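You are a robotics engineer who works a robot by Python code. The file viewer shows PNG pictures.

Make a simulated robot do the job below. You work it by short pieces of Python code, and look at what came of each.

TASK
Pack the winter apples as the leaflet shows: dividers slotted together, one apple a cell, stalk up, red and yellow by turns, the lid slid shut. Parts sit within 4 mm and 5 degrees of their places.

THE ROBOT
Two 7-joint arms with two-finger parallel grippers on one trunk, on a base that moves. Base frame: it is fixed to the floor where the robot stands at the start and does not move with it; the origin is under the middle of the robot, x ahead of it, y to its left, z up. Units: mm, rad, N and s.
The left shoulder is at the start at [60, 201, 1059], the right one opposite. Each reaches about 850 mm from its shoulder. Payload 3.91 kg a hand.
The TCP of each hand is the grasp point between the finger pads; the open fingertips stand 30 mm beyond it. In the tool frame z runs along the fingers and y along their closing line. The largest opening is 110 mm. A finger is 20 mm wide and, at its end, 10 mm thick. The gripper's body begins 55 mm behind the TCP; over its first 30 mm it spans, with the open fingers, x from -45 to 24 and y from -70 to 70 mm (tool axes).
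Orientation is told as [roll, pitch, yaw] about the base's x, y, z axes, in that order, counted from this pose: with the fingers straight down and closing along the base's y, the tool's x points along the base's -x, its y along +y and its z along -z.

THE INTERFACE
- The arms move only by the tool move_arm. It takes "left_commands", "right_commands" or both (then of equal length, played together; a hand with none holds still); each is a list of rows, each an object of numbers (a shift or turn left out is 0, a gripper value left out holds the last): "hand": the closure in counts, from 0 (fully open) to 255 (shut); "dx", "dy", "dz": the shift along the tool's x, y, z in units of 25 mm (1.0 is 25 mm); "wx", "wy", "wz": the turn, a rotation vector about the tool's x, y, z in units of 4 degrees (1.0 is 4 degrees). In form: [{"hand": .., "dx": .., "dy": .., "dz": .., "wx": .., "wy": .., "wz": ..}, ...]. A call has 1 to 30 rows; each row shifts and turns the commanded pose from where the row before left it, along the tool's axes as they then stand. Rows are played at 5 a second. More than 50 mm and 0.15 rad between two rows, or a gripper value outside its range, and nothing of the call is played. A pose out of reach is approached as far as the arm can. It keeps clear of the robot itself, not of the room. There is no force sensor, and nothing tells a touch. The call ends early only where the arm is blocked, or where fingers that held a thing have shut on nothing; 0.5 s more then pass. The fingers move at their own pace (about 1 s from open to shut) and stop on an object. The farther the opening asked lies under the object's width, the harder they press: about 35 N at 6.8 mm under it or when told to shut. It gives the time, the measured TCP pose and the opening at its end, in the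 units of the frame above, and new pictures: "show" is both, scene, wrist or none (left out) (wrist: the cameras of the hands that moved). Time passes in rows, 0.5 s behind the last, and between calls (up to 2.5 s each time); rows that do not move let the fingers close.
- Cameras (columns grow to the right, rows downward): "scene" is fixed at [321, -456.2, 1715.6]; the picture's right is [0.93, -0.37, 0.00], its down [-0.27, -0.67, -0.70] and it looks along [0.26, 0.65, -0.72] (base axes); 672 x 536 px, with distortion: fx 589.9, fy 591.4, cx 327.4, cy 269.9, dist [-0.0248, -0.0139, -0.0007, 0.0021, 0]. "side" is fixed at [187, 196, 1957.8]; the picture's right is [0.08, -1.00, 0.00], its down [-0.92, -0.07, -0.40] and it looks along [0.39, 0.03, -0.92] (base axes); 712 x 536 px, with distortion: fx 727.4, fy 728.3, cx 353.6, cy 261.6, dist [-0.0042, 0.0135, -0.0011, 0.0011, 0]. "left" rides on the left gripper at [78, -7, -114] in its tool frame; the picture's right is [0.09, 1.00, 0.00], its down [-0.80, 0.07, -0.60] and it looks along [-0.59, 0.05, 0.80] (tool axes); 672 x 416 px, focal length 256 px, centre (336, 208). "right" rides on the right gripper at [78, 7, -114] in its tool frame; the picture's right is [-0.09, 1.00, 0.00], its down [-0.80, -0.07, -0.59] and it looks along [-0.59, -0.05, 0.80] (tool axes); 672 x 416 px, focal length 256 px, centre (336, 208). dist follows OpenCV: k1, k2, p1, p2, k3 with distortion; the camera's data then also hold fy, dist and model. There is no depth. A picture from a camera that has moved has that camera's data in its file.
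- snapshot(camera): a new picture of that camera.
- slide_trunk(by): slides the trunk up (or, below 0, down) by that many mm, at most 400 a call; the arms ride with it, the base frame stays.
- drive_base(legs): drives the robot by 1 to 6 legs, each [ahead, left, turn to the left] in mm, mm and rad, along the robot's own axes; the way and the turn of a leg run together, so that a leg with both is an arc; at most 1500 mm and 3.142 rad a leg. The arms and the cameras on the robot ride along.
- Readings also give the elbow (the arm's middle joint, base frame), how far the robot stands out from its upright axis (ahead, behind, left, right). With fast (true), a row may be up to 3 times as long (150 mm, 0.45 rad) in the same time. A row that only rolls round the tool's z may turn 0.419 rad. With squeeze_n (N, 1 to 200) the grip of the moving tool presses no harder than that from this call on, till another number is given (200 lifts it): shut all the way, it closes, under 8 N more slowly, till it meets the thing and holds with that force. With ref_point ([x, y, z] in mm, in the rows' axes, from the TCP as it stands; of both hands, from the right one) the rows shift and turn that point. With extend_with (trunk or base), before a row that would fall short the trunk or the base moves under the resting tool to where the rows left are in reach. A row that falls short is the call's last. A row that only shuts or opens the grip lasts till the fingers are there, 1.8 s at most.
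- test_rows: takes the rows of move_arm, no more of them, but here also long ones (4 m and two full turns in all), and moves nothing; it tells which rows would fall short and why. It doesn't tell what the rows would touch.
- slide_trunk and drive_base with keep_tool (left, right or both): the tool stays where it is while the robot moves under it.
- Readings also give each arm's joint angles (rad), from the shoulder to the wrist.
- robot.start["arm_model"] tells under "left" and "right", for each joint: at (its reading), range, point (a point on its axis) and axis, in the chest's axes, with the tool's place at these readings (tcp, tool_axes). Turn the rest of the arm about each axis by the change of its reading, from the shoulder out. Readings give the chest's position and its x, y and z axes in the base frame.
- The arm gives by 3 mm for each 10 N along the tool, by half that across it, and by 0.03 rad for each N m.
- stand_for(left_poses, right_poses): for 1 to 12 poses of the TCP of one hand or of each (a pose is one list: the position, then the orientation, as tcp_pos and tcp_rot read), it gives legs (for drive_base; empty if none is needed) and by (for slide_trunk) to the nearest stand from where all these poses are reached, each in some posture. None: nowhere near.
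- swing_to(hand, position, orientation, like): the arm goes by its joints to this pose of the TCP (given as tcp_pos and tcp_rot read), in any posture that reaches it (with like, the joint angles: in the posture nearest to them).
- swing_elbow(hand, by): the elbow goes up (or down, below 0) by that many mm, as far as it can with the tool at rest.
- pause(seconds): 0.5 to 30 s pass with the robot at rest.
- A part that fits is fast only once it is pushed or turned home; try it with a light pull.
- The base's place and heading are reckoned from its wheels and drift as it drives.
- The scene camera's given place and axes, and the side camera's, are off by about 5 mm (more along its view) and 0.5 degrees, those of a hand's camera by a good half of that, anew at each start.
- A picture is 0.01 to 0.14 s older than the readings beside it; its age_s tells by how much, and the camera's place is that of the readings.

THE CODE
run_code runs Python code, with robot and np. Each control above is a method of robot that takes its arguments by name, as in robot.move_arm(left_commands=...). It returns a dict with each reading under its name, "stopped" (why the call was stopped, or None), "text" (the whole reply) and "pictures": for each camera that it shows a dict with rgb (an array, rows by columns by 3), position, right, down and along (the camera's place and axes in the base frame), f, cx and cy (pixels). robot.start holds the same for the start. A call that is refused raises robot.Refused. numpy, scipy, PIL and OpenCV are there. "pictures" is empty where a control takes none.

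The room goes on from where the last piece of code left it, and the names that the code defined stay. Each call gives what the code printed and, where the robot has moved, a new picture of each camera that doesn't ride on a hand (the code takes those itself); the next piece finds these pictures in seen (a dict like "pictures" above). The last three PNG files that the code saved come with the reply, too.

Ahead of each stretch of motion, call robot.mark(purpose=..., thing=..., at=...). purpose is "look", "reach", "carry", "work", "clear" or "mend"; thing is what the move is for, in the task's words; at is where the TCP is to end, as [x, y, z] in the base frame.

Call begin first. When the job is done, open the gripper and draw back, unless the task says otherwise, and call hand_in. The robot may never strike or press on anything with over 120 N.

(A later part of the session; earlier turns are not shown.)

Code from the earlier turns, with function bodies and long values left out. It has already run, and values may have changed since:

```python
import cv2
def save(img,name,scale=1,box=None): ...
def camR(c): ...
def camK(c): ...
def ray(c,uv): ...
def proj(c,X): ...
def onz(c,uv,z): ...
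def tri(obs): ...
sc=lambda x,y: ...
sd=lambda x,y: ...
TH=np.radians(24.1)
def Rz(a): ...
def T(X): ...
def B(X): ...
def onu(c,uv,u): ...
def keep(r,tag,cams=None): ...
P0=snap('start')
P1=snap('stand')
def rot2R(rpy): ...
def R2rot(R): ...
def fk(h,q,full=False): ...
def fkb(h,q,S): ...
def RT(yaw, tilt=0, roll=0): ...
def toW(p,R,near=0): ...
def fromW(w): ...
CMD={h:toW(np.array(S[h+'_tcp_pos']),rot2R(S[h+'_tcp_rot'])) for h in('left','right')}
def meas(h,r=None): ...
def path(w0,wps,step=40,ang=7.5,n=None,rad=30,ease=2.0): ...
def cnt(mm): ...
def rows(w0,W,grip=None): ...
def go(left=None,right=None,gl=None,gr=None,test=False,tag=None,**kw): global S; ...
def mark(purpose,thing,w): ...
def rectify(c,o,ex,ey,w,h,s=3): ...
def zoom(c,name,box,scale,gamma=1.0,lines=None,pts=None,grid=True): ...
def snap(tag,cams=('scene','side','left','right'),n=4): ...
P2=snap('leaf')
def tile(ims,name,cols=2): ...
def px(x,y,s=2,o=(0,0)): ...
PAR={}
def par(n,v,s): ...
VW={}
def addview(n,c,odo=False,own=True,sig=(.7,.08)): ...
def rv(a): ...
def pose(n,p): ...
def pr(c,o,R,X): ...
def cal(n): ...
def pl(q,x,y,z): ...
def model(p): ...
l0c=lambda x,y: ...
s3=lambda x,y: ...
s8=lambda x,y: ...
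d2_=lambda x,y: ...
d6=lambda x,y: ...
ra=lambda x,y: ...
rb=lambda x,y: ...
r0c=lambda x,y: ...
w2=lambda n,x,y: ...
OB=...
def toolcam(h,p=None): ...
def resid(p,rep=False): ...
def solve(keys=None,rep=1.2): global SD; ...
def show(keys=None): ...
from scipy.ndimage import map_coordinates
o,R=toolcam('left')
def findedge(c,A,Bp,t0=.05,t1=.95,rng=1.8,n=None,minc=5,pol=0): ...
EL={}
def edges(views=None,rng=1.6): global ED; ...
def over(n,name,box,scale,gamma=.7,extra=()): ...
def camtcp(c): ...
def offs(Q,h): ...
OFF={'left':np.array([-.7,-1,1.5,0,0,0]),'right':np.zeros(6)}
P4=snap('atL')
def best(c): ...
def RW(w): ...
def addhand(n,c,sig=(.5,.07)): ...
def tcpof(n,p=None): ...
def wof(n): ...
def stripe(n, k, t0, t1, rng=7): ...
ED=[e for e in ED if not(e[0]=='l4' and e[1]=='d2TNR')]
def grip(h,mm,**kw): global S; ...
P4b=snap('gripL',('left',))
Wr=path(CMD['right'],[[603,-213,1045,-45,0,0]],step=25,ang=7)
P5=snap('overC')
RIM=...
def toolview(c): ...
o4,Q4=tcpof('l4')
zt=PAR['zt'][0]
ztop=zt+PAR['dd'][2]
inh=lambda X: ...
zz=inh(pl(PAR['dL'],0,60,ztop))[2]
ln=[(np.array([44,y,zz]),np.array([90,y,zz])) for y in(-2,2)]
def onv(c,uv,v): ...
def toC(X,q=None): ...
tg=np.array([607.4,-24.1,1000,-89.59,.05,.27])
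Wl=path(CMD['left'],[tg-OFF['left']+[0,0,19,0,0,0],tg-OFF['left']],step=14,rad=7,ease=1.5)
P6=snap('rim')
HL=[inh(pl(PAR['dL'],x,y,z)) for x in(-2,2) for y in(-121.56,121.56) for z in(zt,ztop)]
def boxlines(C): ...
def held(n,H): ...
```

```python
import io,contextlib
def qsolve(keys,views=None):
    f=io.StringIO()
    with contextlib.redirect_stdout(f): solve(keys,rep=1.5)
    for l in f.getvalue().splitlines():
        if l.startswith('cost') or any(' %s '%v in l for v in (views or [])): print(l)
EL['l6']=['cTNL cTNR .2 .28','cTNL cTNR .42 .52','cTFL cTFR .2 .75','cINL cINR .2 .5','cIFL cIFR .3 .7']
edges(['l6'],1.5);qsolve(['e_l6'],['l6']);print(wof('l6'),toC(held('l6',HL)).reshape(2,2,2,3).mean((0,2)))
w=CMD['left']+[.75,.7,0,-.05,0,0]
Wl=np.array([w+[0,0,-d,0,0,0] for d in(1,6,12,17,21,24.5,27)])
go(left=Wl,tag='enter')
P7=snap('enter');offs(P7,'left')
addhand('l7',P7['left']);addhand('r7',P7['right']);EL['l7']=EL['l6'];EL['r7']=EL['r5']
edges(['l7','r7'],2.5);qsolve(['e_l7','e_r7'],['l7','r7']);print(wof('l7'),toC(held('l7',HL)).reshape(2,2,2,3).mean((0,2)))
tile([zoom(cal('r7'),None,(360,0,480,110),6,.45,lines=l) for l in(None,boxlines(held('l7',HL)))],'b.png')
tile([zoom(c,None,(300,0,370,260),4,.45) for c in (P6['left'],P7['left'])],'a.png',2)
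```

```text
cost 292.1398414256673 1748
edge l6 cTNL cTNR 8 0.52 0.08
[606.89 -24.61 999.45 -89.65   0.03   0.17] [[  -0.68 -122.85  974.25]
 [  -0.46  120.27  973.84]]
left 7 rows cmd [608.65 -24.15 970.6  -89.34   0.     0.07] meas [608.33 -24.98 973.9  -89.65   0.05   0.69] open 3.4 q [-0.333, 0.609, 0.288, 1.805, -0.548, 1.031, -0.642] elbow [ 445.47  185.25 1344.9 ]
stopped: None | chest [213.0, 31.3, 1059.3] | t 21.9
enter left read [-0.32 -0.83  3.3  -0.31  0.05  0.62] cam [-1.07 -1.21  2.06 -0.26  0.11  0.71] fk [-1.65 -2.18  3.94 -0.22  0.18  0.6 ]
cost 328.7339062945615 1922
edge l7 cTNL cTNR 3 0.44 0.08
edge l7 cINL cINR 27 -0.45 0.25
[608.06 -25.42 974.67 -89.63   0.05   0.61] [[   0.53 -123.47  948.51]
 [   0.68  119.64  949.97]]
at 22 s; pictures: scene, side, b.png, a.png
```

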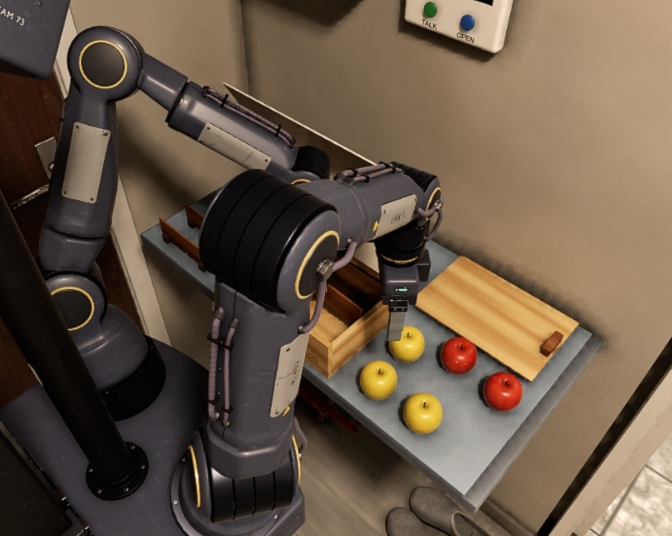

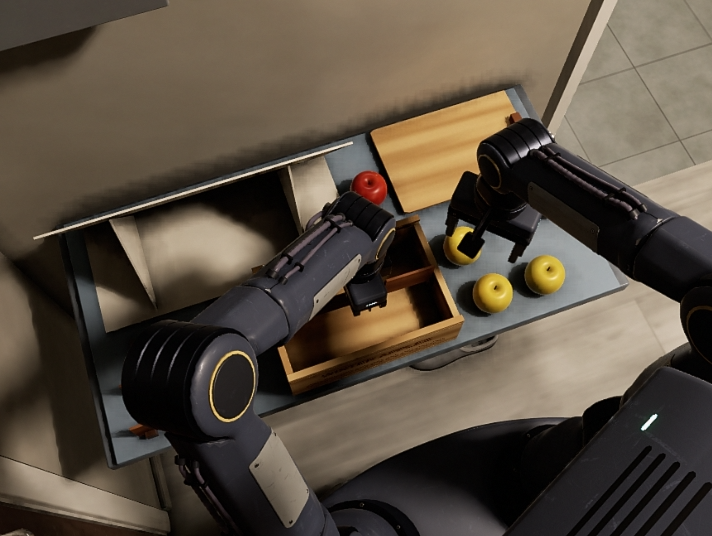

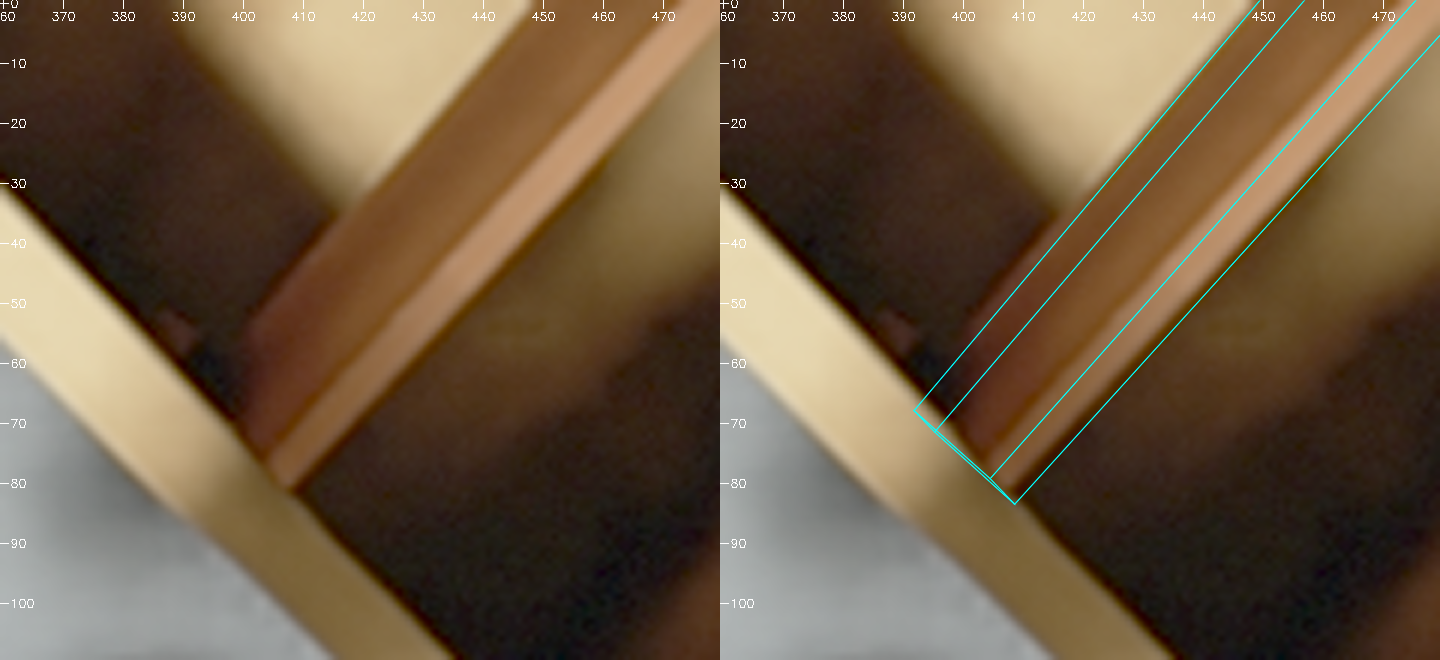

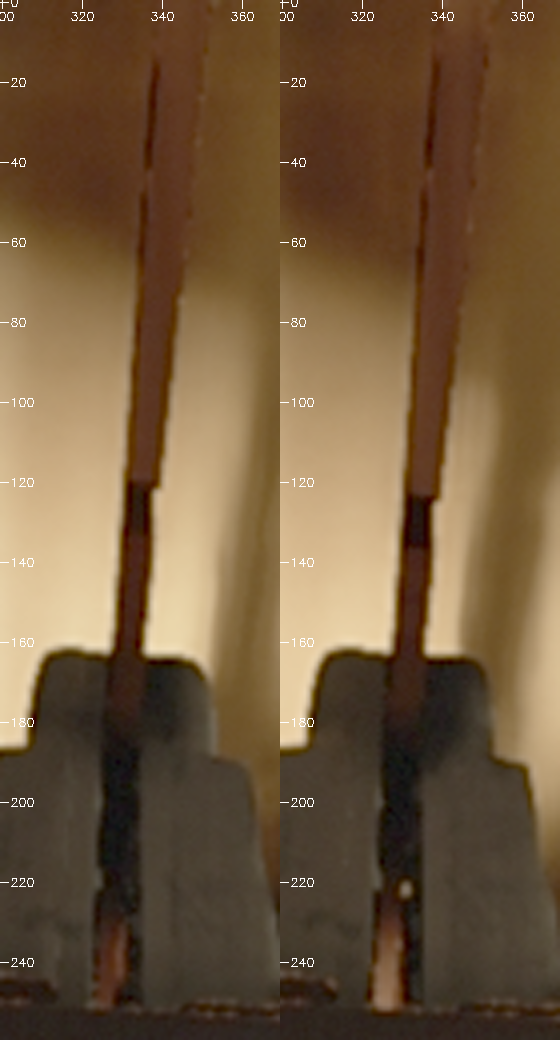

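```python
for i,Q in((5,P5),(6,P6),(7,P7)): addview('sc%d'%i,Q['scene']);addview('sd%d'%i,Q['side'])
tile([zoom(cal(n),None,(370,230,460,310),7,.55,lines=l) for n,m in(('sd6','l6'),('sd7','l7')) for l in(None,boxlines(held(m,HL)))],'a.png')
tile([zoom(cal(n),None,(305,245,395,335),7,.55,lines=l) for n,m in(('sc6','l6'),('sc7','l7')) for l in(None,boxlines(held(m,HL)))],'b.png')
tile([zoom(c,None,(320,105,350,145),10,.5) for c in (P4['left'],P5['left'],P6['left'],P7['left'])],'c.png',4)
```

```text
at 22 s; pictures: a.png, b.png, c.png
```

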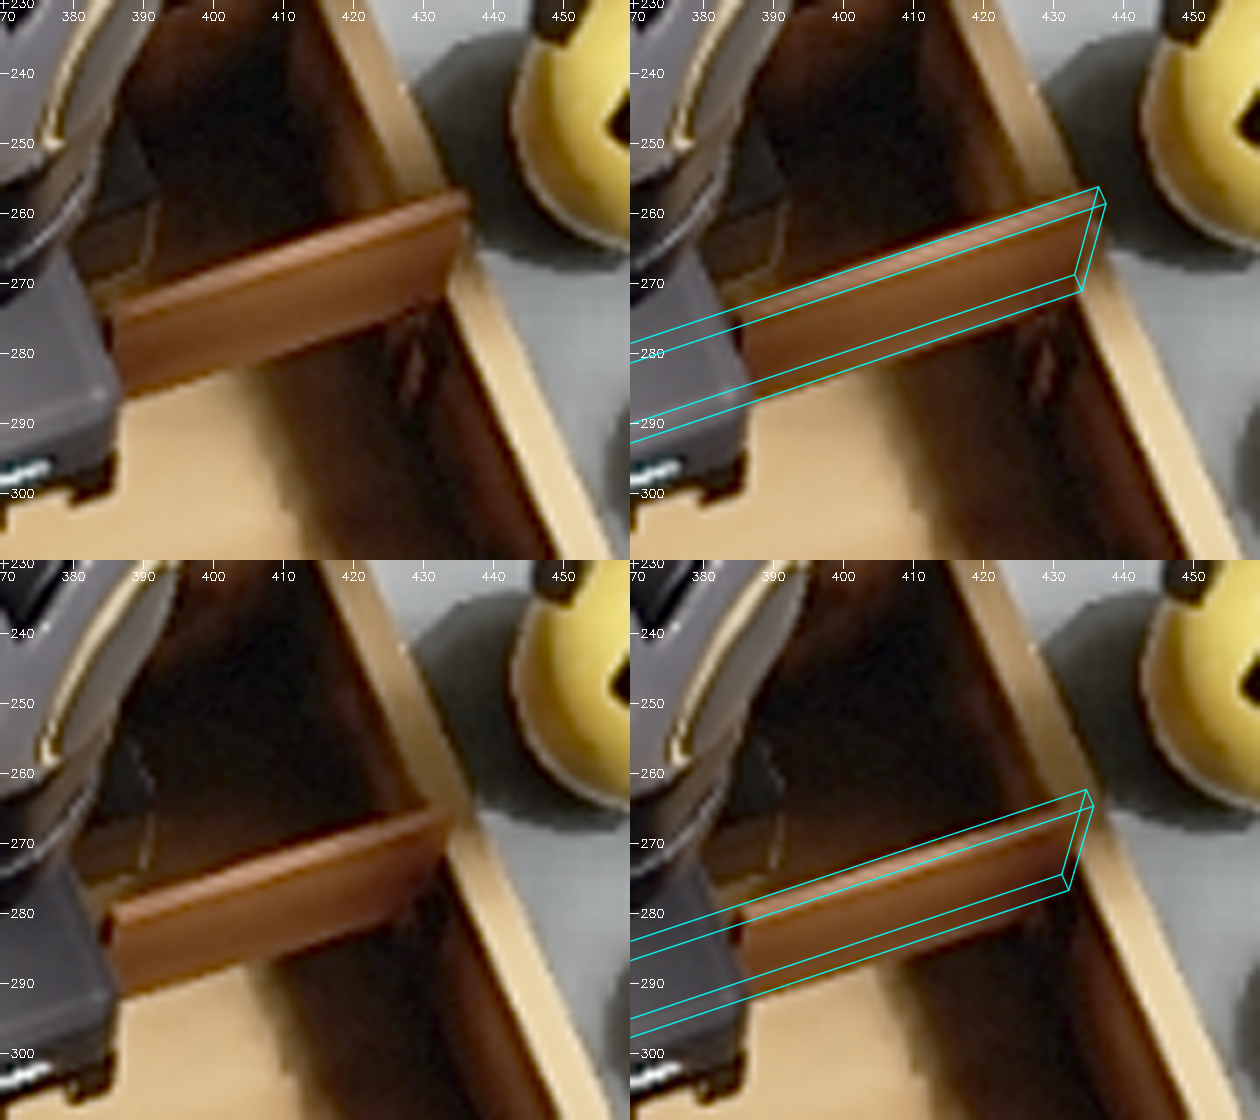

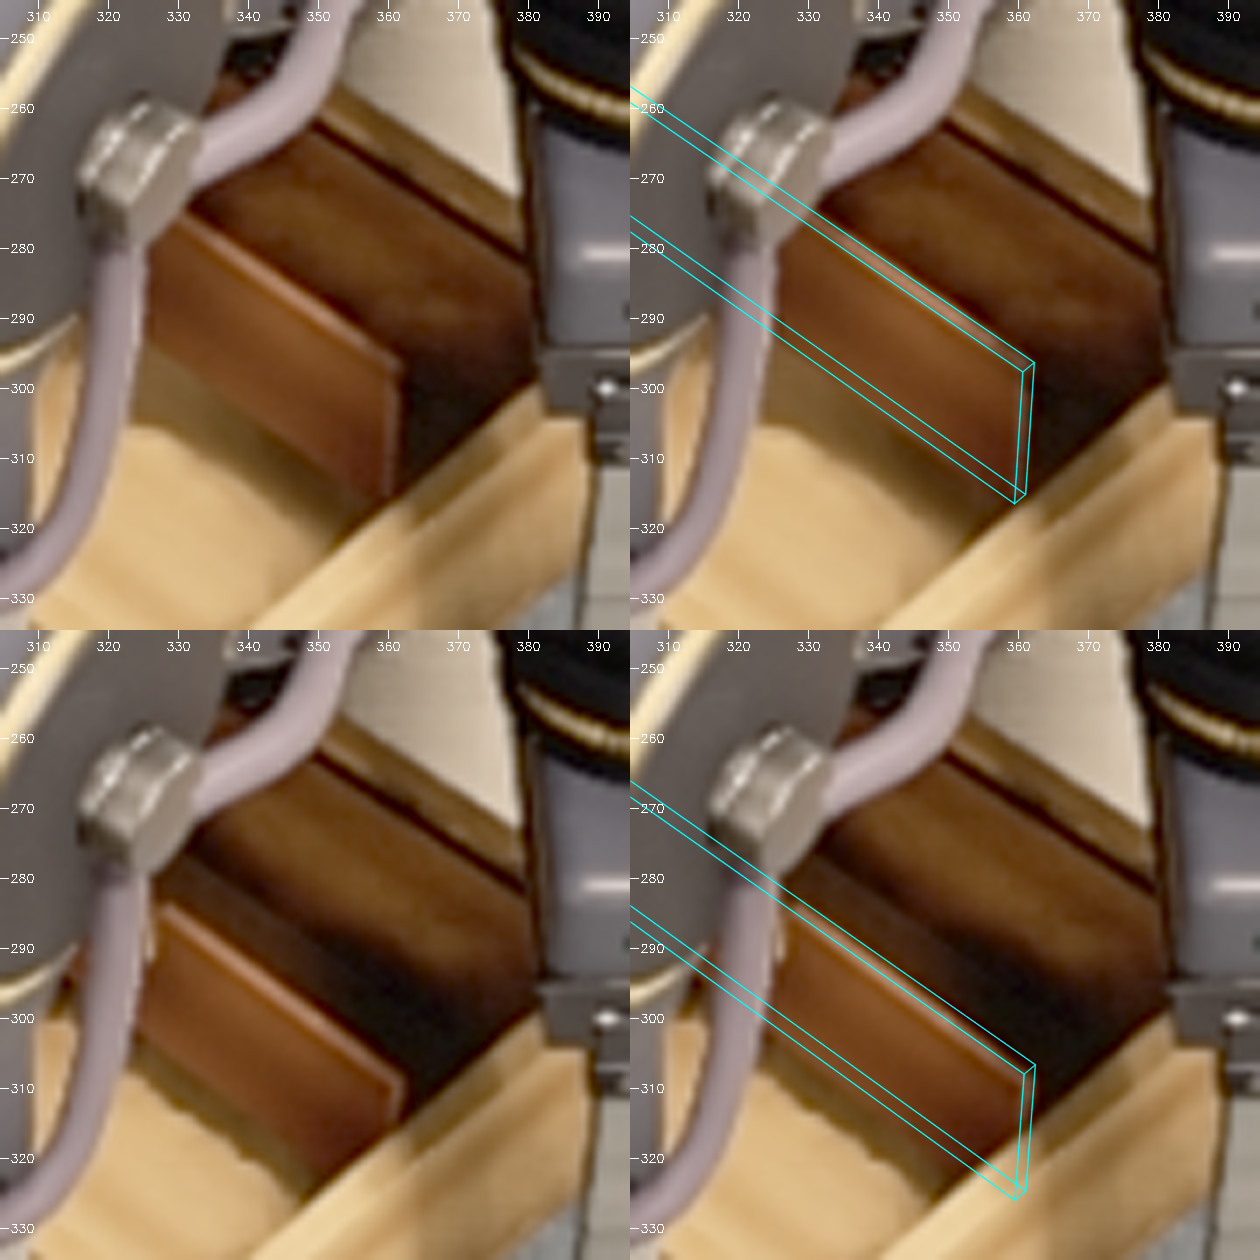

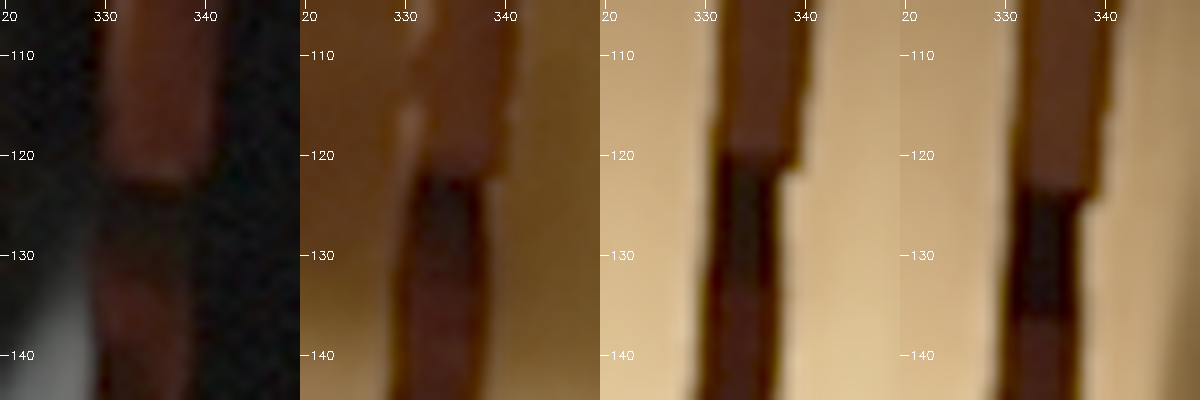

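```python
def sil(c,rowsY,x0=318,x1=358):
    im=c['rgb'].sum(2)/3;out=[]
    for y in rowsY:
        xs=np.arange(x0,x1,.1);p=map_coordinates(im[y-1:y+2].mean(0),[xs],order=3);g=p[10:]-p[:-10]
        out.append((y,xs[g.argmin()+5],xs[g.argmax()+5],-g.min(),g.max()))
    return np.array(out)
for n,rw,zf in(('l7',list(range(72,120,8))+[140,148,156],975),('l6',list(range(64,120,8))+[140,148,156],997.4),('l5',[54,58,62,140,148,156],1017)):
    c=cal(n);print(n)
    for y,a,b,ga,gb in sil(c,rw):
        A=toC(T(onz(c,(a,y),zf)));Bq=toC(T(onz(c,(b,y),zf)));print('  ',y,a.round(1),b.round(1),A[:2],Bq[:2],'mid',((A+Bq)/2)[0].round(2),ga.round(),gb.round())
    print('  cam',toC(pose(n,PAR)[0]))
for uv in[(321,70.3),(330,71)]: print('rib',toC(T(onz(cal('l5'),uv,929))))
for e in ED:
    if e[0] in('l5','l6','l7') and e[1][2]==e[2][2]:
        X=np.array([toC(T(onz(cal(e[0]),uv,zt+PAR['cd'][2]))) for uv in e[4]]);print(e[:3],X[0,:2],X[-1,:2],X[:,0].mean().round(2))
zoom(P5['left'],'a.png',(305,55,365,90),16,.6)
```

```text
l7
   72.0 333.4 345.5 [-1.58 61.89] [ 2.96 62.26] mid 0.69 8.0 3.0
   80.0 332.7 344.5 [-1.64 59.14] [ 2.87 59.51] mid 0.61 17.0 6.0
   88.0 332.3 343.5 [-1.58 56.31] [ 2.77 56.66] mid 0.59 22.0 9.0
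   96.0 331.8 342.8 [-1.56 53.38] [ 2.78 53.73] mid 0.61 33.0 15.0
   104.0 331.1 342.1 [-1.62 50.34] [ 2.8  50.69] mid 0.59 35.0 28.0
   112.0 330.8 341.1 [-1.52 47.2 ] [ 2.69 47.54] mid 0.59 40.0 39.0
   140.0 329.0 337.9 [-1.46 35.26] [ 2.42 35.57] mid 0.48 60.0 58.0
   148.0 328.1 337.1 [-1.61 31.54] [ 2.39 31.86] mid 0.39 71.0 55.0
   156.0 328.0 336.6 [-1.41 27.7 ] [ 2.49 28.01] mid 0.54 68.0 54.0
  cam [  -2.87   76.99 1083.18]
l6
   64.0 333.6 345.3 [-2.84 65.12] [ 1.56 65.48] mid -0.64 8.0 3.0
   72.0 333.5 345.2 [-2.67 62.43] [ 1.8  62.79] mid -0.43 12.0 9.0
   80.0 332.8 344.3 [-2.73 59.63] [ 1.74 59.99] mid -0.49 24.0 19.0
   88.0 332.4 343.3 [-2.67 56.74] [ 1.64 57.09] mid -0.51 27.0 24.0
   96.0 331.9 342.4 [-2.65 53.75] [ 1.58 54.09] mid -0.54 38.0 30.0
   104.0 331.2 341.7 [-2.71 50.65] [ 1.59 51.  ] mid -0.56 40.0 36.0
   112.0 330.9 340.9 [-2.61 47.45] [ 1.56 47.78] mid -0.52 46.0 46.0
   140.0 329.0 337.9 [-2.59 35.25] [ 1.37 35.56] mid -0.61 65.0 70.0
   148.0 328.1 337.0 [-2.74 31.44] [ 1.29 31.76] mid -0.73 74.0 71.0
   156.0 328.0 336.2 [-2.54 27.51] [ 1.26 27.81] mid -0.64 71.0 66.0
  cam [  -3.97   78.64 1107.37]
l5
   54.0 334.9 332.8 [ -0.9  135.75] [ -1.68 135.68] mid -1.29 34.0 3.0
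   58.0 334.7 336.9 [ -0.87 134.46] [ -0.05 134.53] mid -0.46 35.0 3.0
   62.0 334.3 336.8 [ -0.92 133.15] [  0.02 133.22] mid -0.45 38.0 2.0
   140.0 328.5 338.5 [ -1.08 102.58] [  3.37 102.94] mid 1.14 18.0 13.0
   148.0 328.0 337.2 [-1.06 98.79] [ 3.11 99.12] mid 1.02 34.0 28.0
   156.0 327.7 336.5 [-0.95 94.85] [ 3.13 95.18] mid 1.09 35.0 33.0
  cam [  -2.29  146.   1126.97]
rib [ -8.54 117.13 929.  ]
rib [ -2.34 117.21 929.  ]
('l5', 'cTNL', 'cTNR') [-90.46 131.01] [-90.17 -15.42] -90.18
('l5', 'cTFL', 'cTFR') [ 90.41 125.21] [ 89.77 -26.7 ] 90.21
('l5', 'cINL', 'cINR') [-80.29 120.75] [-80.57  37.07] -80.44
('l5', 'cIFL', 'cIFR') [80.39 49.03] [80.17 26.34] 80.4
('l6', 'cTNL', 'cTNR') [-90.35  75.3 ] [-90.31  58.33] -90.35
('l6', 'cTNL', 'cTNR') [-89.99  21.26] [-90.09  -5.34] -90.02
('l6', 'cTFL', 'cTFR') [90.41 79.15] [ 89.9  -66.99] 90.13
('l6', 'cINL', 'cINR') [-80.37  73.42] [-80.56  -0.23] -80.54
('l6', 'cIFL', 'cIFR') [80.4 44.9] [ 80.32 -49.77] 80.49
('l7', 'cTNL', 'cTNR') [-90.3   61.64] [-90.28  58.35] -90.29
('l7', 'cTNL', 'cTNR') [-90.03   0.77] [-90.12  -5.98] -90.09
('l7', 'cTFL', 'cTFR') [90.44 79.68] [ 89.97 -52.3 ] 90.18
('l7', 'cINL', 'cINR') [-80.33  73.55] [-80.62  -0.93] -80.54
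('l7', 'cIFL', 'cIFR') [80.41 48.75] [ 80.64 -50.49] 80.46
at 22 s; pictures: a.png
```

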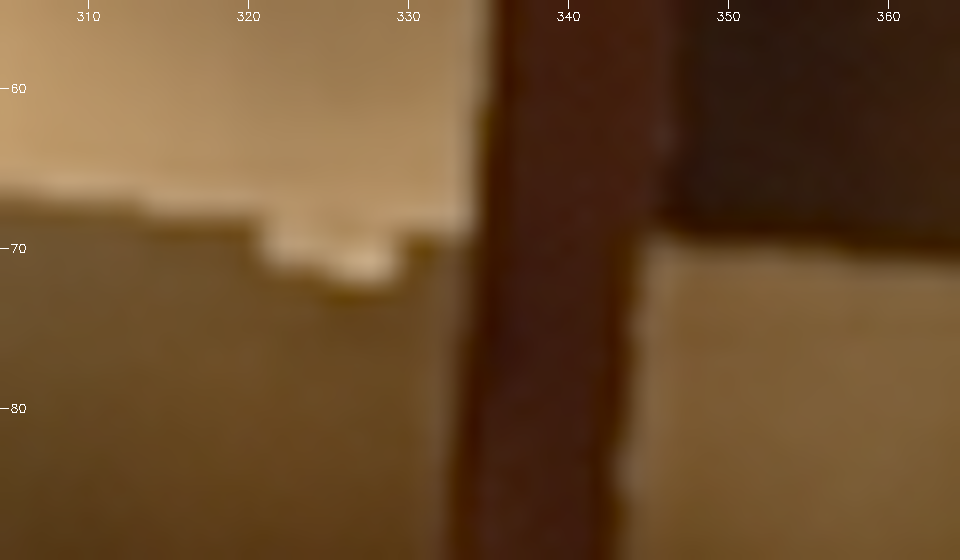

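```python
def ridge(c,A,Bp,t0,t1,n=8,rng=4):
    ts=np.linspace(t0,t1,n);uv=proj(c,B(A+ts[:,None]*(Bp-A)));d=uv[-1]-uv[0];d/=np.linalg.norm(d);nn=np.array([-d[1],d[0]])
    s=np.arange(-rng,rng,.05);im=c['rgb'][...,2]+c['rgb'][...,1];o=[]
    for p in uv:
        g=p+s[:,None,None]*nn+np.linspace(-2,2,5)[None,:,None]*d
        pf=map_coordinates(im,[g[...,1],g[...,0]],order=3).mean(1);wgt=np.clip(pf-(.6*pf.max()+.4*np.median(pf)),0,None);o.append(p+nn*(s*wgt).sum()/wgt.sum())
    return np.array(o)
def onCu(c,uv,u):
    o,d=ray(c,uv);a=toC(T(o));b=toC(T(o+d))-a;return a+b*(u-a[0])/b[0]
for i,u in((6,-.7),(7,.3)):
    H=held('l%d'%i,HL).reshape(2,2,2,3).mean(0)
    for n in('sc','r','sd'):
        c=cal(n+str(i));X=np.array([onCu(c,uv,u) for uv in ridge(c,H[0,1],H[1,1],.04,.24,rng=9 if n=='r' else 4)])
        k=np.polyfit(X[:,1],X[:,2],1);print(i,n,'z at v=-88',np.polyval(k,-88).round(2),'slope deg',np.degrees(k[0]).round(2),'model',(H[0,1]+.14*(H[1,1]-H[0,1]))[2].round(2))
o,R=toolcam('left')
for th in(0,2,2.5,3):
    a=np.radians(th);x,z=41.4,2.2-15.5
    print(th,pr(P7['left'],o,R,[x*np.cos(a)+z*np.sin(a),0,15.5-x*np.sin(a)+z*np.cos(a)]))
```

```text
6 sc z at v=-88 997.58 slope deg 0.67 model 997.64
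code23:7: RuntimeWarning: invalid value encountered in divide
  pf=map_coordinates(im,[g[...,1],g[...,0]],order=3).mean(1);wgt=np.clip(pf-(.6*pf.max()+.4*np.median(pf)),0,None);o.append(p+nn*(s*wgt).sum()/wgt.sum())
Traceback (most recent call last):
  File "code23", line 15, in <module>
    k=np.polyfit(X[:,1],X[:,2],1);print(i,n,'z at v=-88',np.polyval(k,-88).round(2),'slope deg',np.degrees(k[0]).round(2),'model',(H[0,1]+.14*(H[1,1]-H[0,1]))[2].round(2))
numpy.linalg.LinAlgError: SVD did not converge in Linear Least Squares
at 22 s; pictures: none, as the robot has not moved
```

```python
for i,u in((6,-.7),(7,.3)):
    H=held('l%d'%i,HL).reshape(2,2,2,3).mean(0)
    for n in('sc','r','sd'):
        c=cal(n+str(i));X=np.array([onCu(c,uv,u) for uv in ridge(c,H[0,1],H[1,1],.04,.18 if n=='r' else .24,rng=9 if n=='r' else 4)])
        k=np.polyfit(X[:,1],X[:,2],1);print(i,n,'z at v=-88',np.polyval(k,-88).round(2),'slope deg',np.degrees(k[0]).round(2),'model',(H[0,1]+.14*(H[1,1]-H[0,1]))[2].round(2))
o,R=toolcam('left')
for th in(0,2,2.5,3):
    a=np.radians(th);x,z=41.4,2.2-15.5
    print(th,pr(P7['left'],o,R,[x*np.cos(a)+z*np.sin(a),0,15.5-x*np.sin(a)+z*np.cos(a)]))
```

```text
6 sc z at v=-88 997.58 slope deg 0.67 model 997.64
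6 r z at v=-88 997.98 slope deg 1.0 model 997.64
6 sd z at v=-88 998.54 slope deg 0.39 model 997.64
7 sc z at v=-88 968.97 slope deg 3.28 model 972.17
7 r z at v=-88 969.78 slope deg 3.47 model 972.17
7 sd z at v=-88 969.27 slope deg 4.0 model 972.17
0 [[335.24 123.62]]
2 [[335.15 125.88]]
2.5 [[335.13 126.47]]
3 [[335.11 127.06]]
at 22 s; pictures: none, as the robot has not moved
```

```python
mark('mend','the long divider',[607.5,-22.9,964])
Wl=np.array([[608.3,-24,972.4,-89.28,0,.07],[608.05,-23.8,972.6,-89.24,0,.07],[608.05,-23.6,971.2,-89.24,0,-.4],[608.05,-23.4,969,-89.24,0,-1.1],[608.1,-23.2,966,-89.26,0,-1.8],[608.1,-23.1,962,-89.26,0,-2.15]])
go(left=Wl,tag='enter2')
def check(i,lv=None,rv_=None):
    Q=snap(str(i));offs(Q,'left');addhand('l%s'%i,Q['left']);addhand('r%s'%i,Q['right']);addview('sc%s'%i,Q['scene']);addview('sd%s'%i,Q['side'])
    EL['l%s'%i]=lv or [];EL['r%s'%i]=rv_ or []
    for g in(3,1.5):
        edges(['l%s'%i,'r%s'%i],g);qsolve(['e_l%s'%i,'e_r%s'%i],['l%s'%i,'r%s'%i] if g<2 else [])
    return Q
P8=check(8,EL['l6'],EL['r5']);print(wof('l8'),toC(held('l8',HL)).reshape(2,2,2,3).mean((0,2)))
def slope(i,zt_):
    A,Bp=pl(PAR['crate'],0,-121.5,zt_),pl(PAR['crate'],0,121.5,zt_)
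    for n in('sc','r','sd'):
        try:
            c=cal(n+str(i));X=np.array([onCu(c,uv,0) for uv in ridge(c,A,Bp,.04,.18 if n=='r' else .24,rng=9 if n=='r' else 4)])
            k=np.polyfit(X[:,1],X[:,2],1);print(i,n,'z at v=-88',np.polyval(k,-88).round(2),'slope deg',np.degrees(k[0]).round(2))
        except Exception as e: print(n,e)
slope(8,wof('l8')[2]-2)
tile([zoom(c,None,(320,105,350,145),10,.5) for c in (P6['left'],P7['left'],P8['left'])],'c.png',4)
```

```text
left 6 rows cmd [608.1  -23.1  962.   -89.26   0.    -2.15] meas [607.09 -25.3  970.7  -89.63   0.41  -1.66] open 3.3 q [-0.307, 0.6, 0.295, 1.827, -0.538, 0.983, -0.66] elbow [ 439.95  190.78 1341.  ]
stopped: None | chest [212.5, 31.3, 1059.6] | t 23.3
8 left read [-1.01 -2.2   8.7  -0.37  0.41  0.49] cam [-1.28 -2.09  6.91 -0.38  0.54  0.68] fk [-1.25 -2.34  9.2  -0.32  0.58  0.61]
cost 384.40608872625637 2109
cost 363.2095491496758 2114
edge l8 cTNL cTNR 9 0.53 0.16
edge l8 cINL cINR 28 -0.59 0.18
[607.33 -25.15 970.75 -89.66   0.41  -1.65] [[  -0.14 -124.14  949.53]
 [   0.19  118.84  941.35]]
8 sc z at v=-88 961.7 slope deg 5.59
8 r z at v=-88 961.64 slope deg 5.45
8 sd z at v=-88 961.2 slope deg 5.74
at 23 s; pictures: scene, side, c.png
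```

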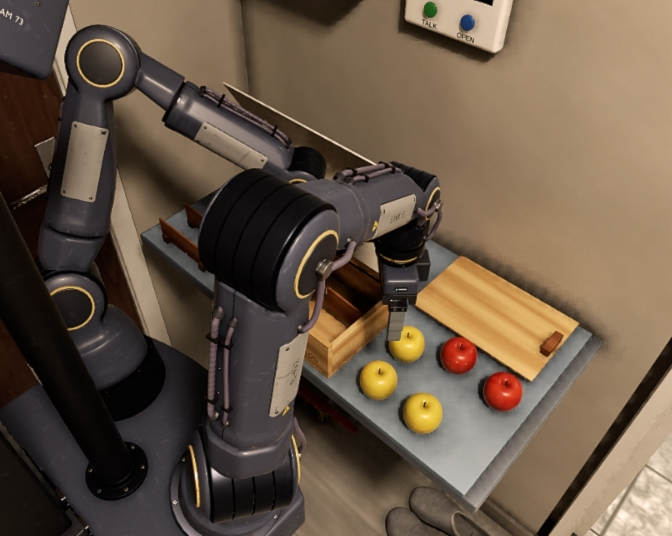

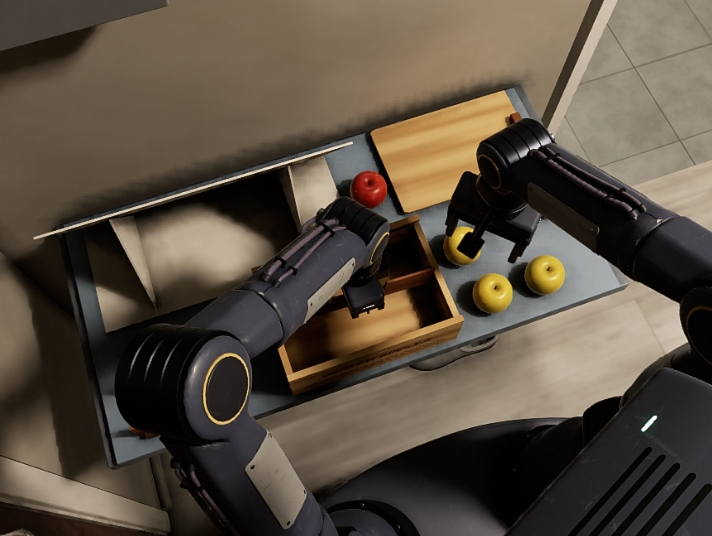

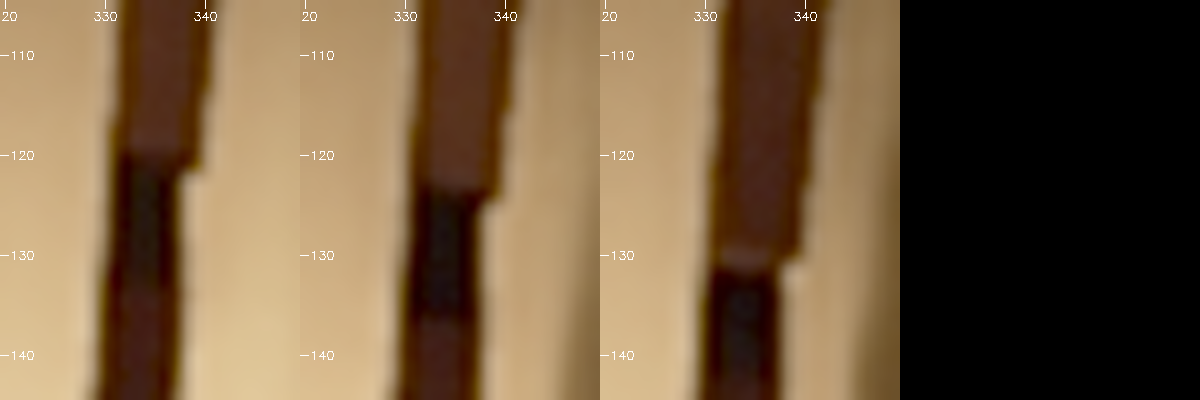

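```python
def shift(a,b,box):
    x0,y0,x1,y1=box;A=a['rgb'][y0:y1,x0:x1].mean(2).astype('f4');Bq=b['rgb'][y0:y1,x0:x1].mean(2).astype('f4')
    try: return cv2.findTransformECC(A,Bq,np.eye(2,3,dtype='f4'),cv2.MOTION_TRANSLATION,(3,100,1e-6),None,1)[1][:,2]
    except Exception as e: return None
for Q in(P6,P7,P8): print(shift(P5['side'],Q['side'],(445,305,470,345)),shift(P5['side'],Q['side'],(285,375,305,398)),shift(P5['scene'],Q['scene'],(318,340,345,382)))
def divu(n,ztop0,sl):
    c=cal(n);out=[]
    for y,a,b,ga,gb in sil(c,list(range(76,120,6))+[144,150,156]):
        v=toC(T(onz(c,(b,y),ztop0)))[1];Bq=toC(T(onz(c,(b,y),ztop0+v*sl)));A=toC(T(onz(c,(a,y),ztop0-47+v*sl)));out.append([*A[:2],*Bq[:2]])
    o=np.array(out);print(n,'near bottom',np.polyval(np.polyfit(o[:,1],o[:,0],1),[0,45,120]),'far top',np.polyval(np.polyfit(o[:,3],o[:,2],1),[0,45,120]))
divu('l6',997.5,0);divu('l7',973.5,.05);divu('l8',970,.093)
tile([zoom(c,None,(315,0,365,180),6,.5) for c in (P4b['left'],P5['left'],P7['left'],P8['left'])],'a.png',4)
tile([zoom(P8['right'],None,(360,0,480,110),6,.45),zoom(P8['side'],None,(240,250,360,400),5,.5)],'b.png')
```

```text
[ 0.01 -0.01] [0. 0.] [-0.01 -0.  ]
[-0.03  0.02] [-0.01 -0.  ] [0.06 0.06]
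[-0.11  0.04] [-0.15  0.03] [-0.   -0.04]
l6 near bottom [-2.05 -2.12 -2.25] far top [1.02 1.49 2.28]
l7 near bottom [-0.87 -1.07 -1.4 ] far top [2.19 2.62 3.34]
l8 near bottom [-1.32 -1.35 -1.41] far top [ 4.64  1.48 -3.8 ]
at 23 s; pictures: a.png, b.png
```

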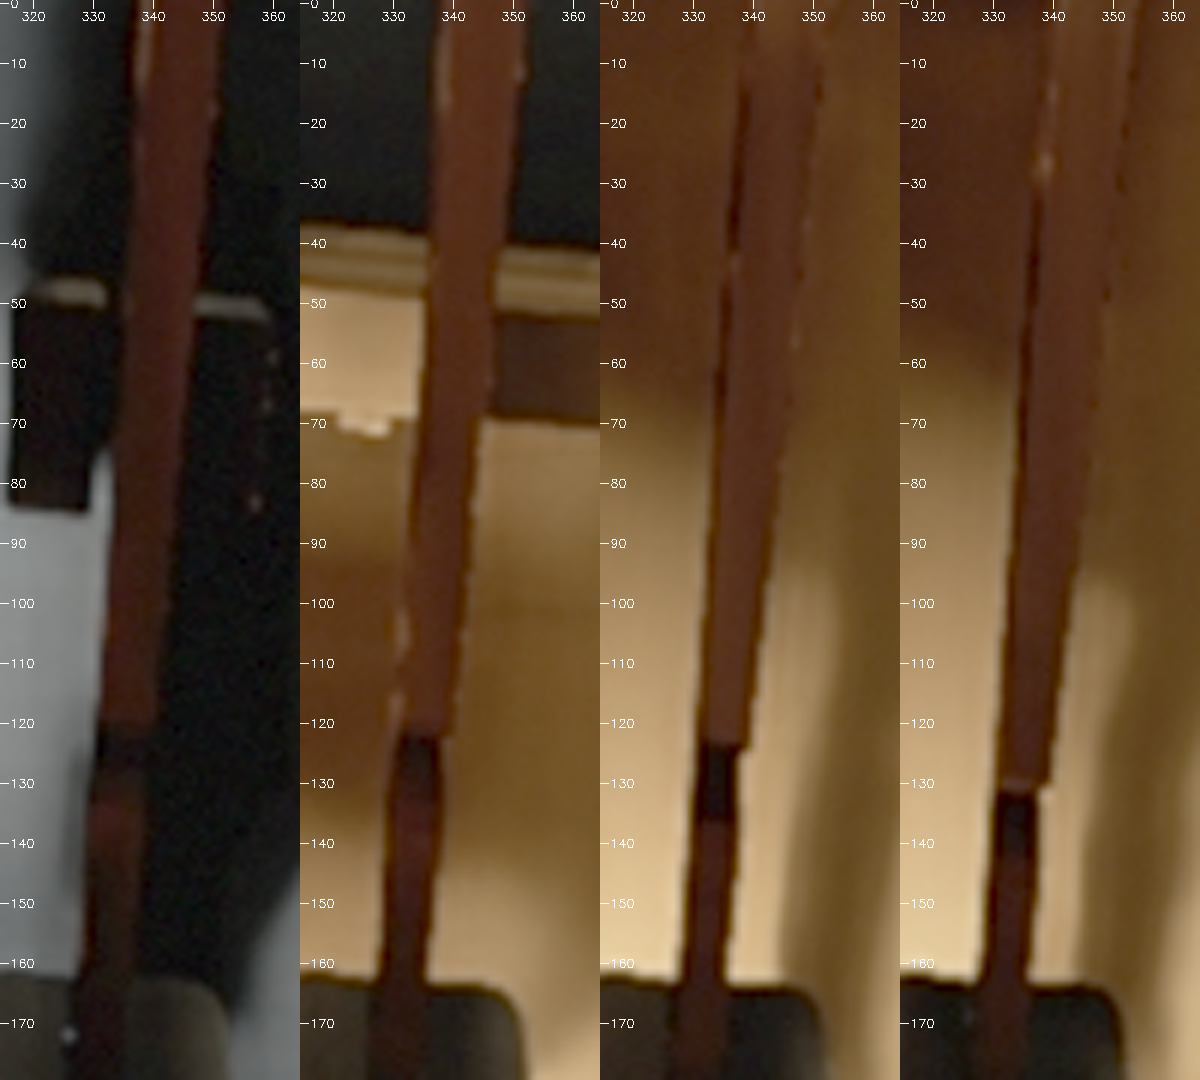

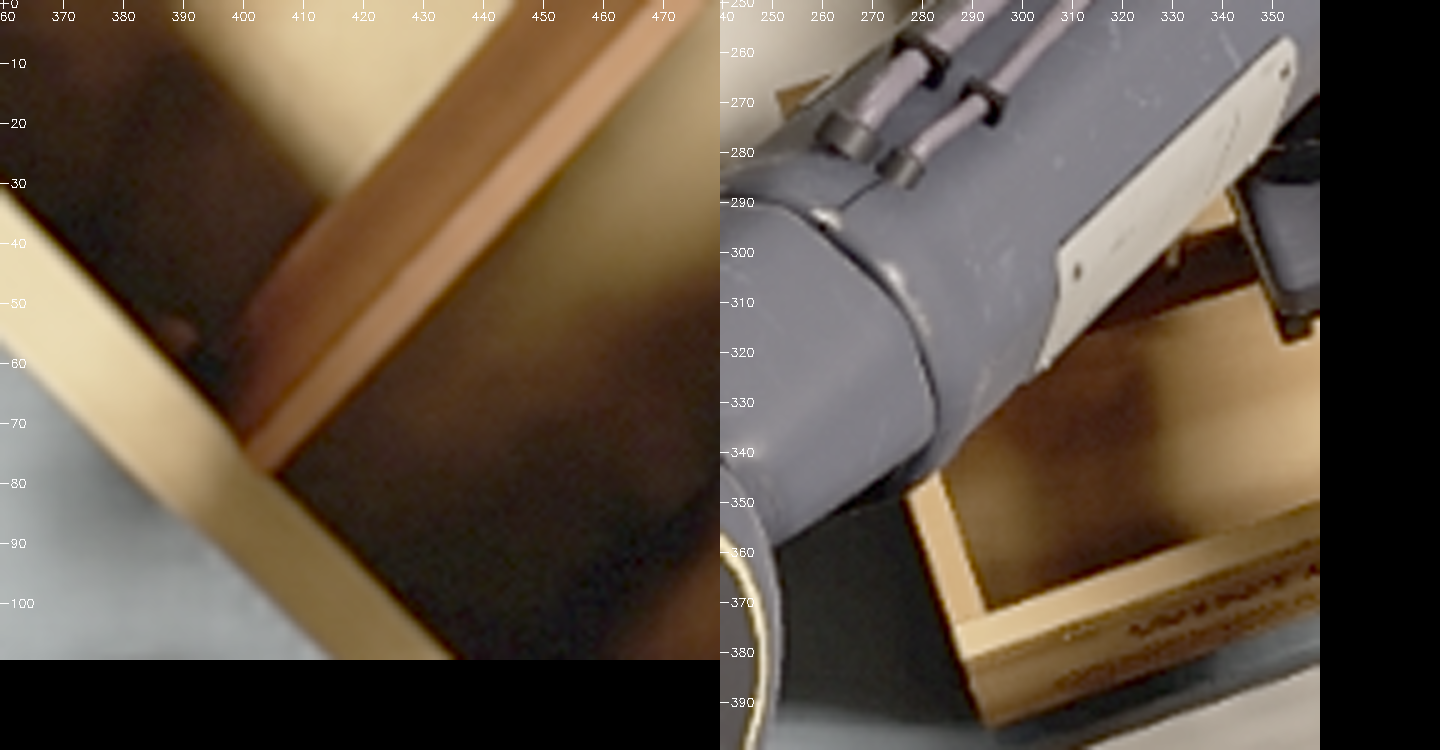

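```python
Wl=np.array([[608.1,-23.3,967,-89.26,0,-2.2],[608,-23.5,972,-89.24,0,-3.4],[607.8,-23.6,976,-89.2,0,-4.6],[607.55,-23.6,978.3,-89.17,0,-5.1]])
go(left=Wl,tag='ease')
P9=check(9,EL['l6'],EL['r5']);print(wof('l9'),toC(held('l9',HL)).reshape(2,2,2,3).mean((0,2)))
slope(9,wof('l9')[2]-4)
def divu(n,ztop0,sl,rw=list(range(96,124,4))+[146,150,154,158]):
    c=cal(n);out=[]
    for y,a,b,ga,gb in sil(c,rw):
        v=toC(T(onz(c,(b,y),ztop0)))[1];Bq=toC(T(onz(c,(b,y),ztop0+v*sl)));A=toC(T(onz(c,(a,y),ztop0-47+v*sl)));out.append([*A[:2],*Bq[:2]])
    o=np.median(np.array(out),0);print(n,'near bottom, far top',o,'centre',((o[0]+o[2])/2).round(2))
divu('l6',997.5,0);divu('l7',973.5,.05);divu('l8',970,.093);divu('l9',wof('l9')[2]-1,.04)
tile([zoom(c,None,(320,105,350,145),10,.5) for c in (P6['left'],P7['left'],P8['left'],P9['left'])],'c.png',4)
tile([zoom(P9['right'],None,(360,0,480,110),6,.45),zoom(P9['side'],None,(240,250,460,400),4,.5)],'b.png')
Q=P9;print(shift(P5['side'],Q['side'],(445,305,470,345)),shift(P5['side'],Q['side'],(285,375,305,398)),shift(P5['scene'],Q['scene'],(318,340,345,382)))
```

```text
left 4 rows cmd [607.55 -23.6  978.3  -89.17   0.    -5.1 ] meas [605.59 -23.75 980.5  -89.36  -0.    -4.76] open 3.3 q [-0.265, 0.562, 0.325, 1.838, -0.487, 0.97, -0.707] elbow [ 432.78  205.61 1345.3 ]
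stopped: None | chest [212.0, 30.9, 1059.7] | t 24.4
9 left read [-1.96 -0.15  2.2  -0.19 -0.    0.34] cam [-2.53  0.69  1.01 -0.12  0.05  0.31] fk [-3.85 -1.39  3.43 -0.28  0.17  0.26]
cost 512.9387079822455 2284
cost 415.84429012335676 2307
edge l9 cINL cINR 29 -0.59 0.26
edge r9 cEN cEF 26 0.23 0.52
edge r9 lidNL lidFL 15 -0.41 0.12
[606.3  -23.48 979.93 -89.4    0.05  -4.76] [[  -0.73 -123.42  965.51]
 [  -1.56  118.76  944.17]]
9 sc z at v=-88 974.95 slope deg 1.62
9 r z at v=-88 972.77 slope deg 0.59
9 sd z at v=-88 973.45 slope deg 1.54
l6 near bottom, far top [-2.13 31.79  1.49 46.15] centre -0.32
l7 near bottom, far top [-1.01 32.16  2.57 46.14] centre 0.78
l8 near bottom, far top [-1.33 31.84  1.98 47.85] centre 0.32
l9 near bottom, far top [-2.84 30.71  0.62 49.64] centre -1.11
[-0.49  0.38] [-0.59  0.51] [-0.56 -0.22]
at 24 s; pictures: scene, side, c.png, b.png
```

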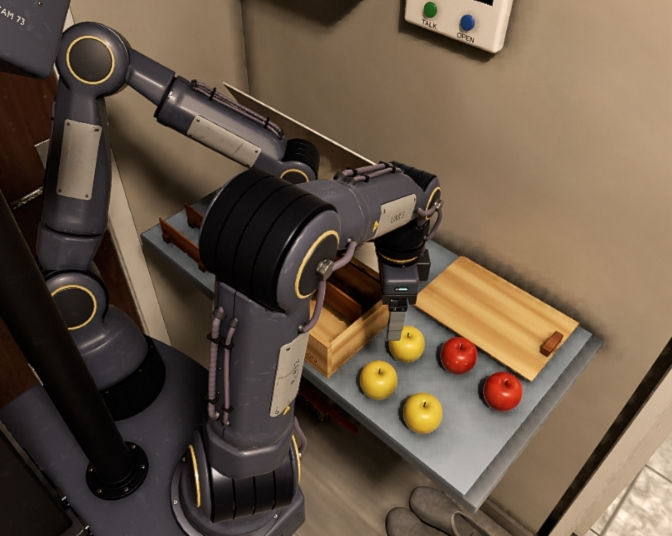

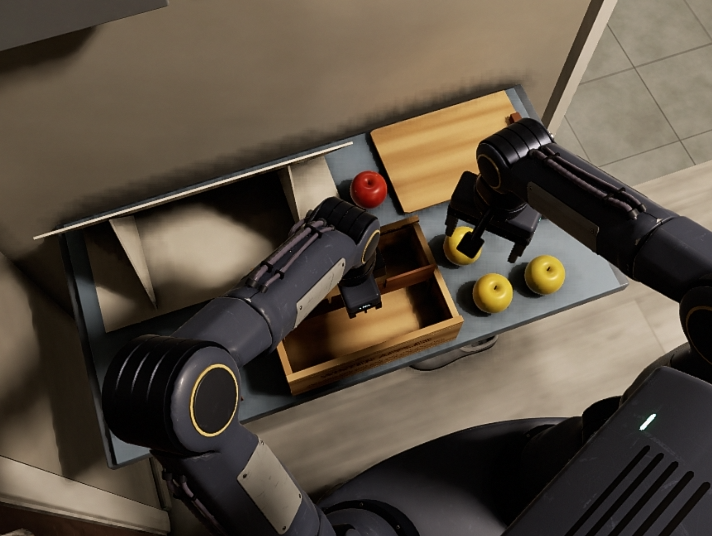

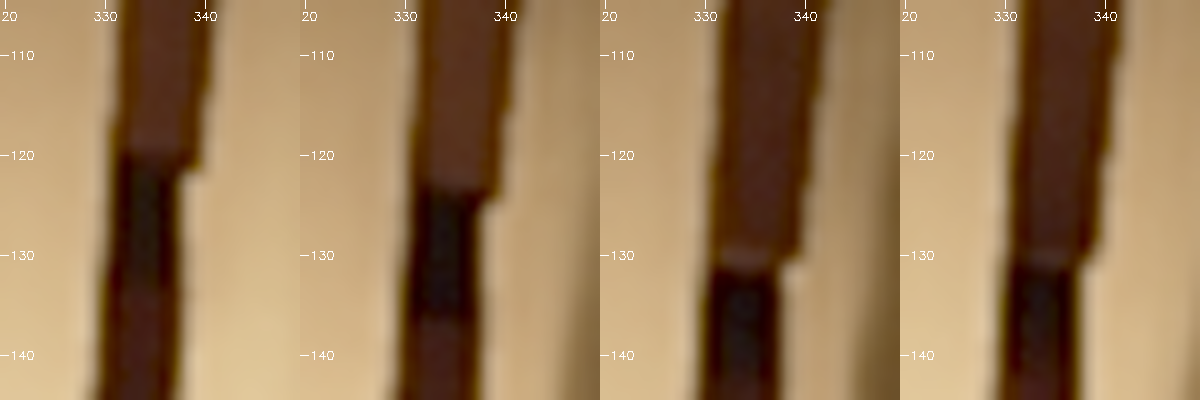

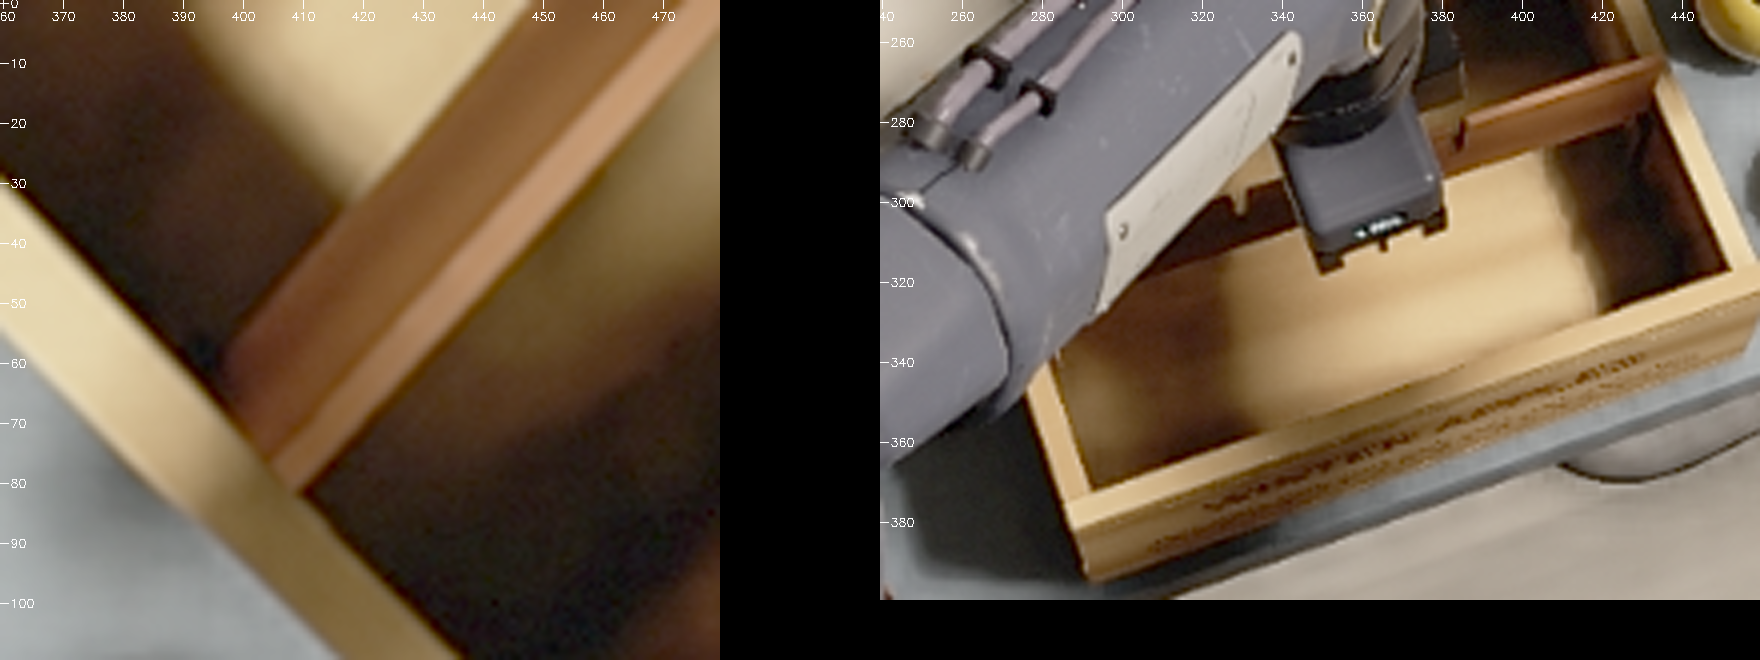

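```python
ARCH=dict(OB=OB,ED=list(ED),PAR={k:v.copy() for k,v in PAR.items()},VW=dict(VW));OB={};ED=[]
CR0=PAR['crate'].copy()
def crate_now(Q,ref=None,base=None):
    ref=ref or P5;base=CR0 if base is None else base;M=model({**PAR,'crate':base});A=[];b=[]
    for cam,box,k in(('side',(445,305,470,345),'cTNR'),('side',(285,375,305,398),'cTNL'),('scene',(318,340,345,382),'cTNR')):
        s=shift(ref[cam],Q[cam],box)
        if s is None: continue
        c=cal(Q[cam]);X=M[k];J=np.array([proj(c,B(X+d))[0]-proj(c,B(X))[0] for d in([1,0,0],[0,1,0],np.radians(1)*np.array([-(X[1]-base[1]),X[0]-base[0],0]))]).T
        A.append(J);b.append(s)
    x=np.linalg.lstsq(np.vstack(A),np.concatenate(b),rcond=None)[0];print('crate shift',x,'res',np.vstack(A)@x-np.concatenate(b));return base+x
PAR['crate']=crate_now(P9)
Wl=np.array([[607.55,-23.3,976.3,-89.2,0,-5.2],[607.55,-23.1,974.3,-89.22,0,-5.3],[607.6,-23,973.2,-89.27,0,-5.3],[607.7,-23,972.7,-89.32,0,-5.3],[607.8,-23,972.3,-89.37,0,-5.3],[607.8,-23,971.5,-89.37,0,-5.3]])
go(left=Wl,tag='enter3')
P10=check(10,EL['l6'],EL['r5']);print(wof('l10'),toC(held('l10',HL)).reshape(2,2,2,3).mean((0,2)))
crate_now(P10);slope(10,wof('l10')[2]-4);divu('l10',wof('l10')[2]-1,.035)
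tile([zoom(c,None,(320,105,350,145),10,.5) for c in (P9['left'],P10['left'])],'c.png',4)
```

```text
crate shift [-0.36  0.97  0.02] res [-0.03  0.01  0.03 -0.01 -0.   -0.  ]
left 6 rows cmd [607.8  -23.   971.5  -89.37   0.    -5.3 ] meas [606.11 -23.33 974.2  -89.32  -0.17  -4.64] open 3.3 q [-0.262, 0.574, 0.319, 1.841, -0.494, 0.958, -0.705] elbow [ 439.25  199.75 1345.1 ]
stopped: None | chest [212.0, 30.4, 1059.7] | t 25.8
10 left read [-1.69 -0.33  2.7   0.05 -0.17  0.66] cam [-2.72  0.62  2.18  0.   -0.08  0.72] fk [-3.28 -1.41  4.28 -0.    0.03  0.6 ]
cost 69.74634427212267 242
cost 69.1717095238807 237
edge l10 cTNL cTNR 9 0.57 0.13
edge l10 cINL cINR 27 -0.49 0.21
[606.15 -23.32 975.21 -89.38  -0.12  -4.81] [[  -0.58 -124.25  960.87]
 [  -1.46  117.92  939.37]]
crate shift [-0.41  0.76  0.03] res [ 0.01  0.01 -0.01  0.    0.01 -0.  ]
10 sc z at v=-88 969.7 slope deg 2.43
10 r z at v=-88 968.35 slope deg 2.99
10 sd z at v=-88 969.28 slope deg 2.04
l10 near bottom, far top [-2.83 29.75  0.87 48.73] centre -0.98
at 26 s; pictures: scene, side, c.png
```

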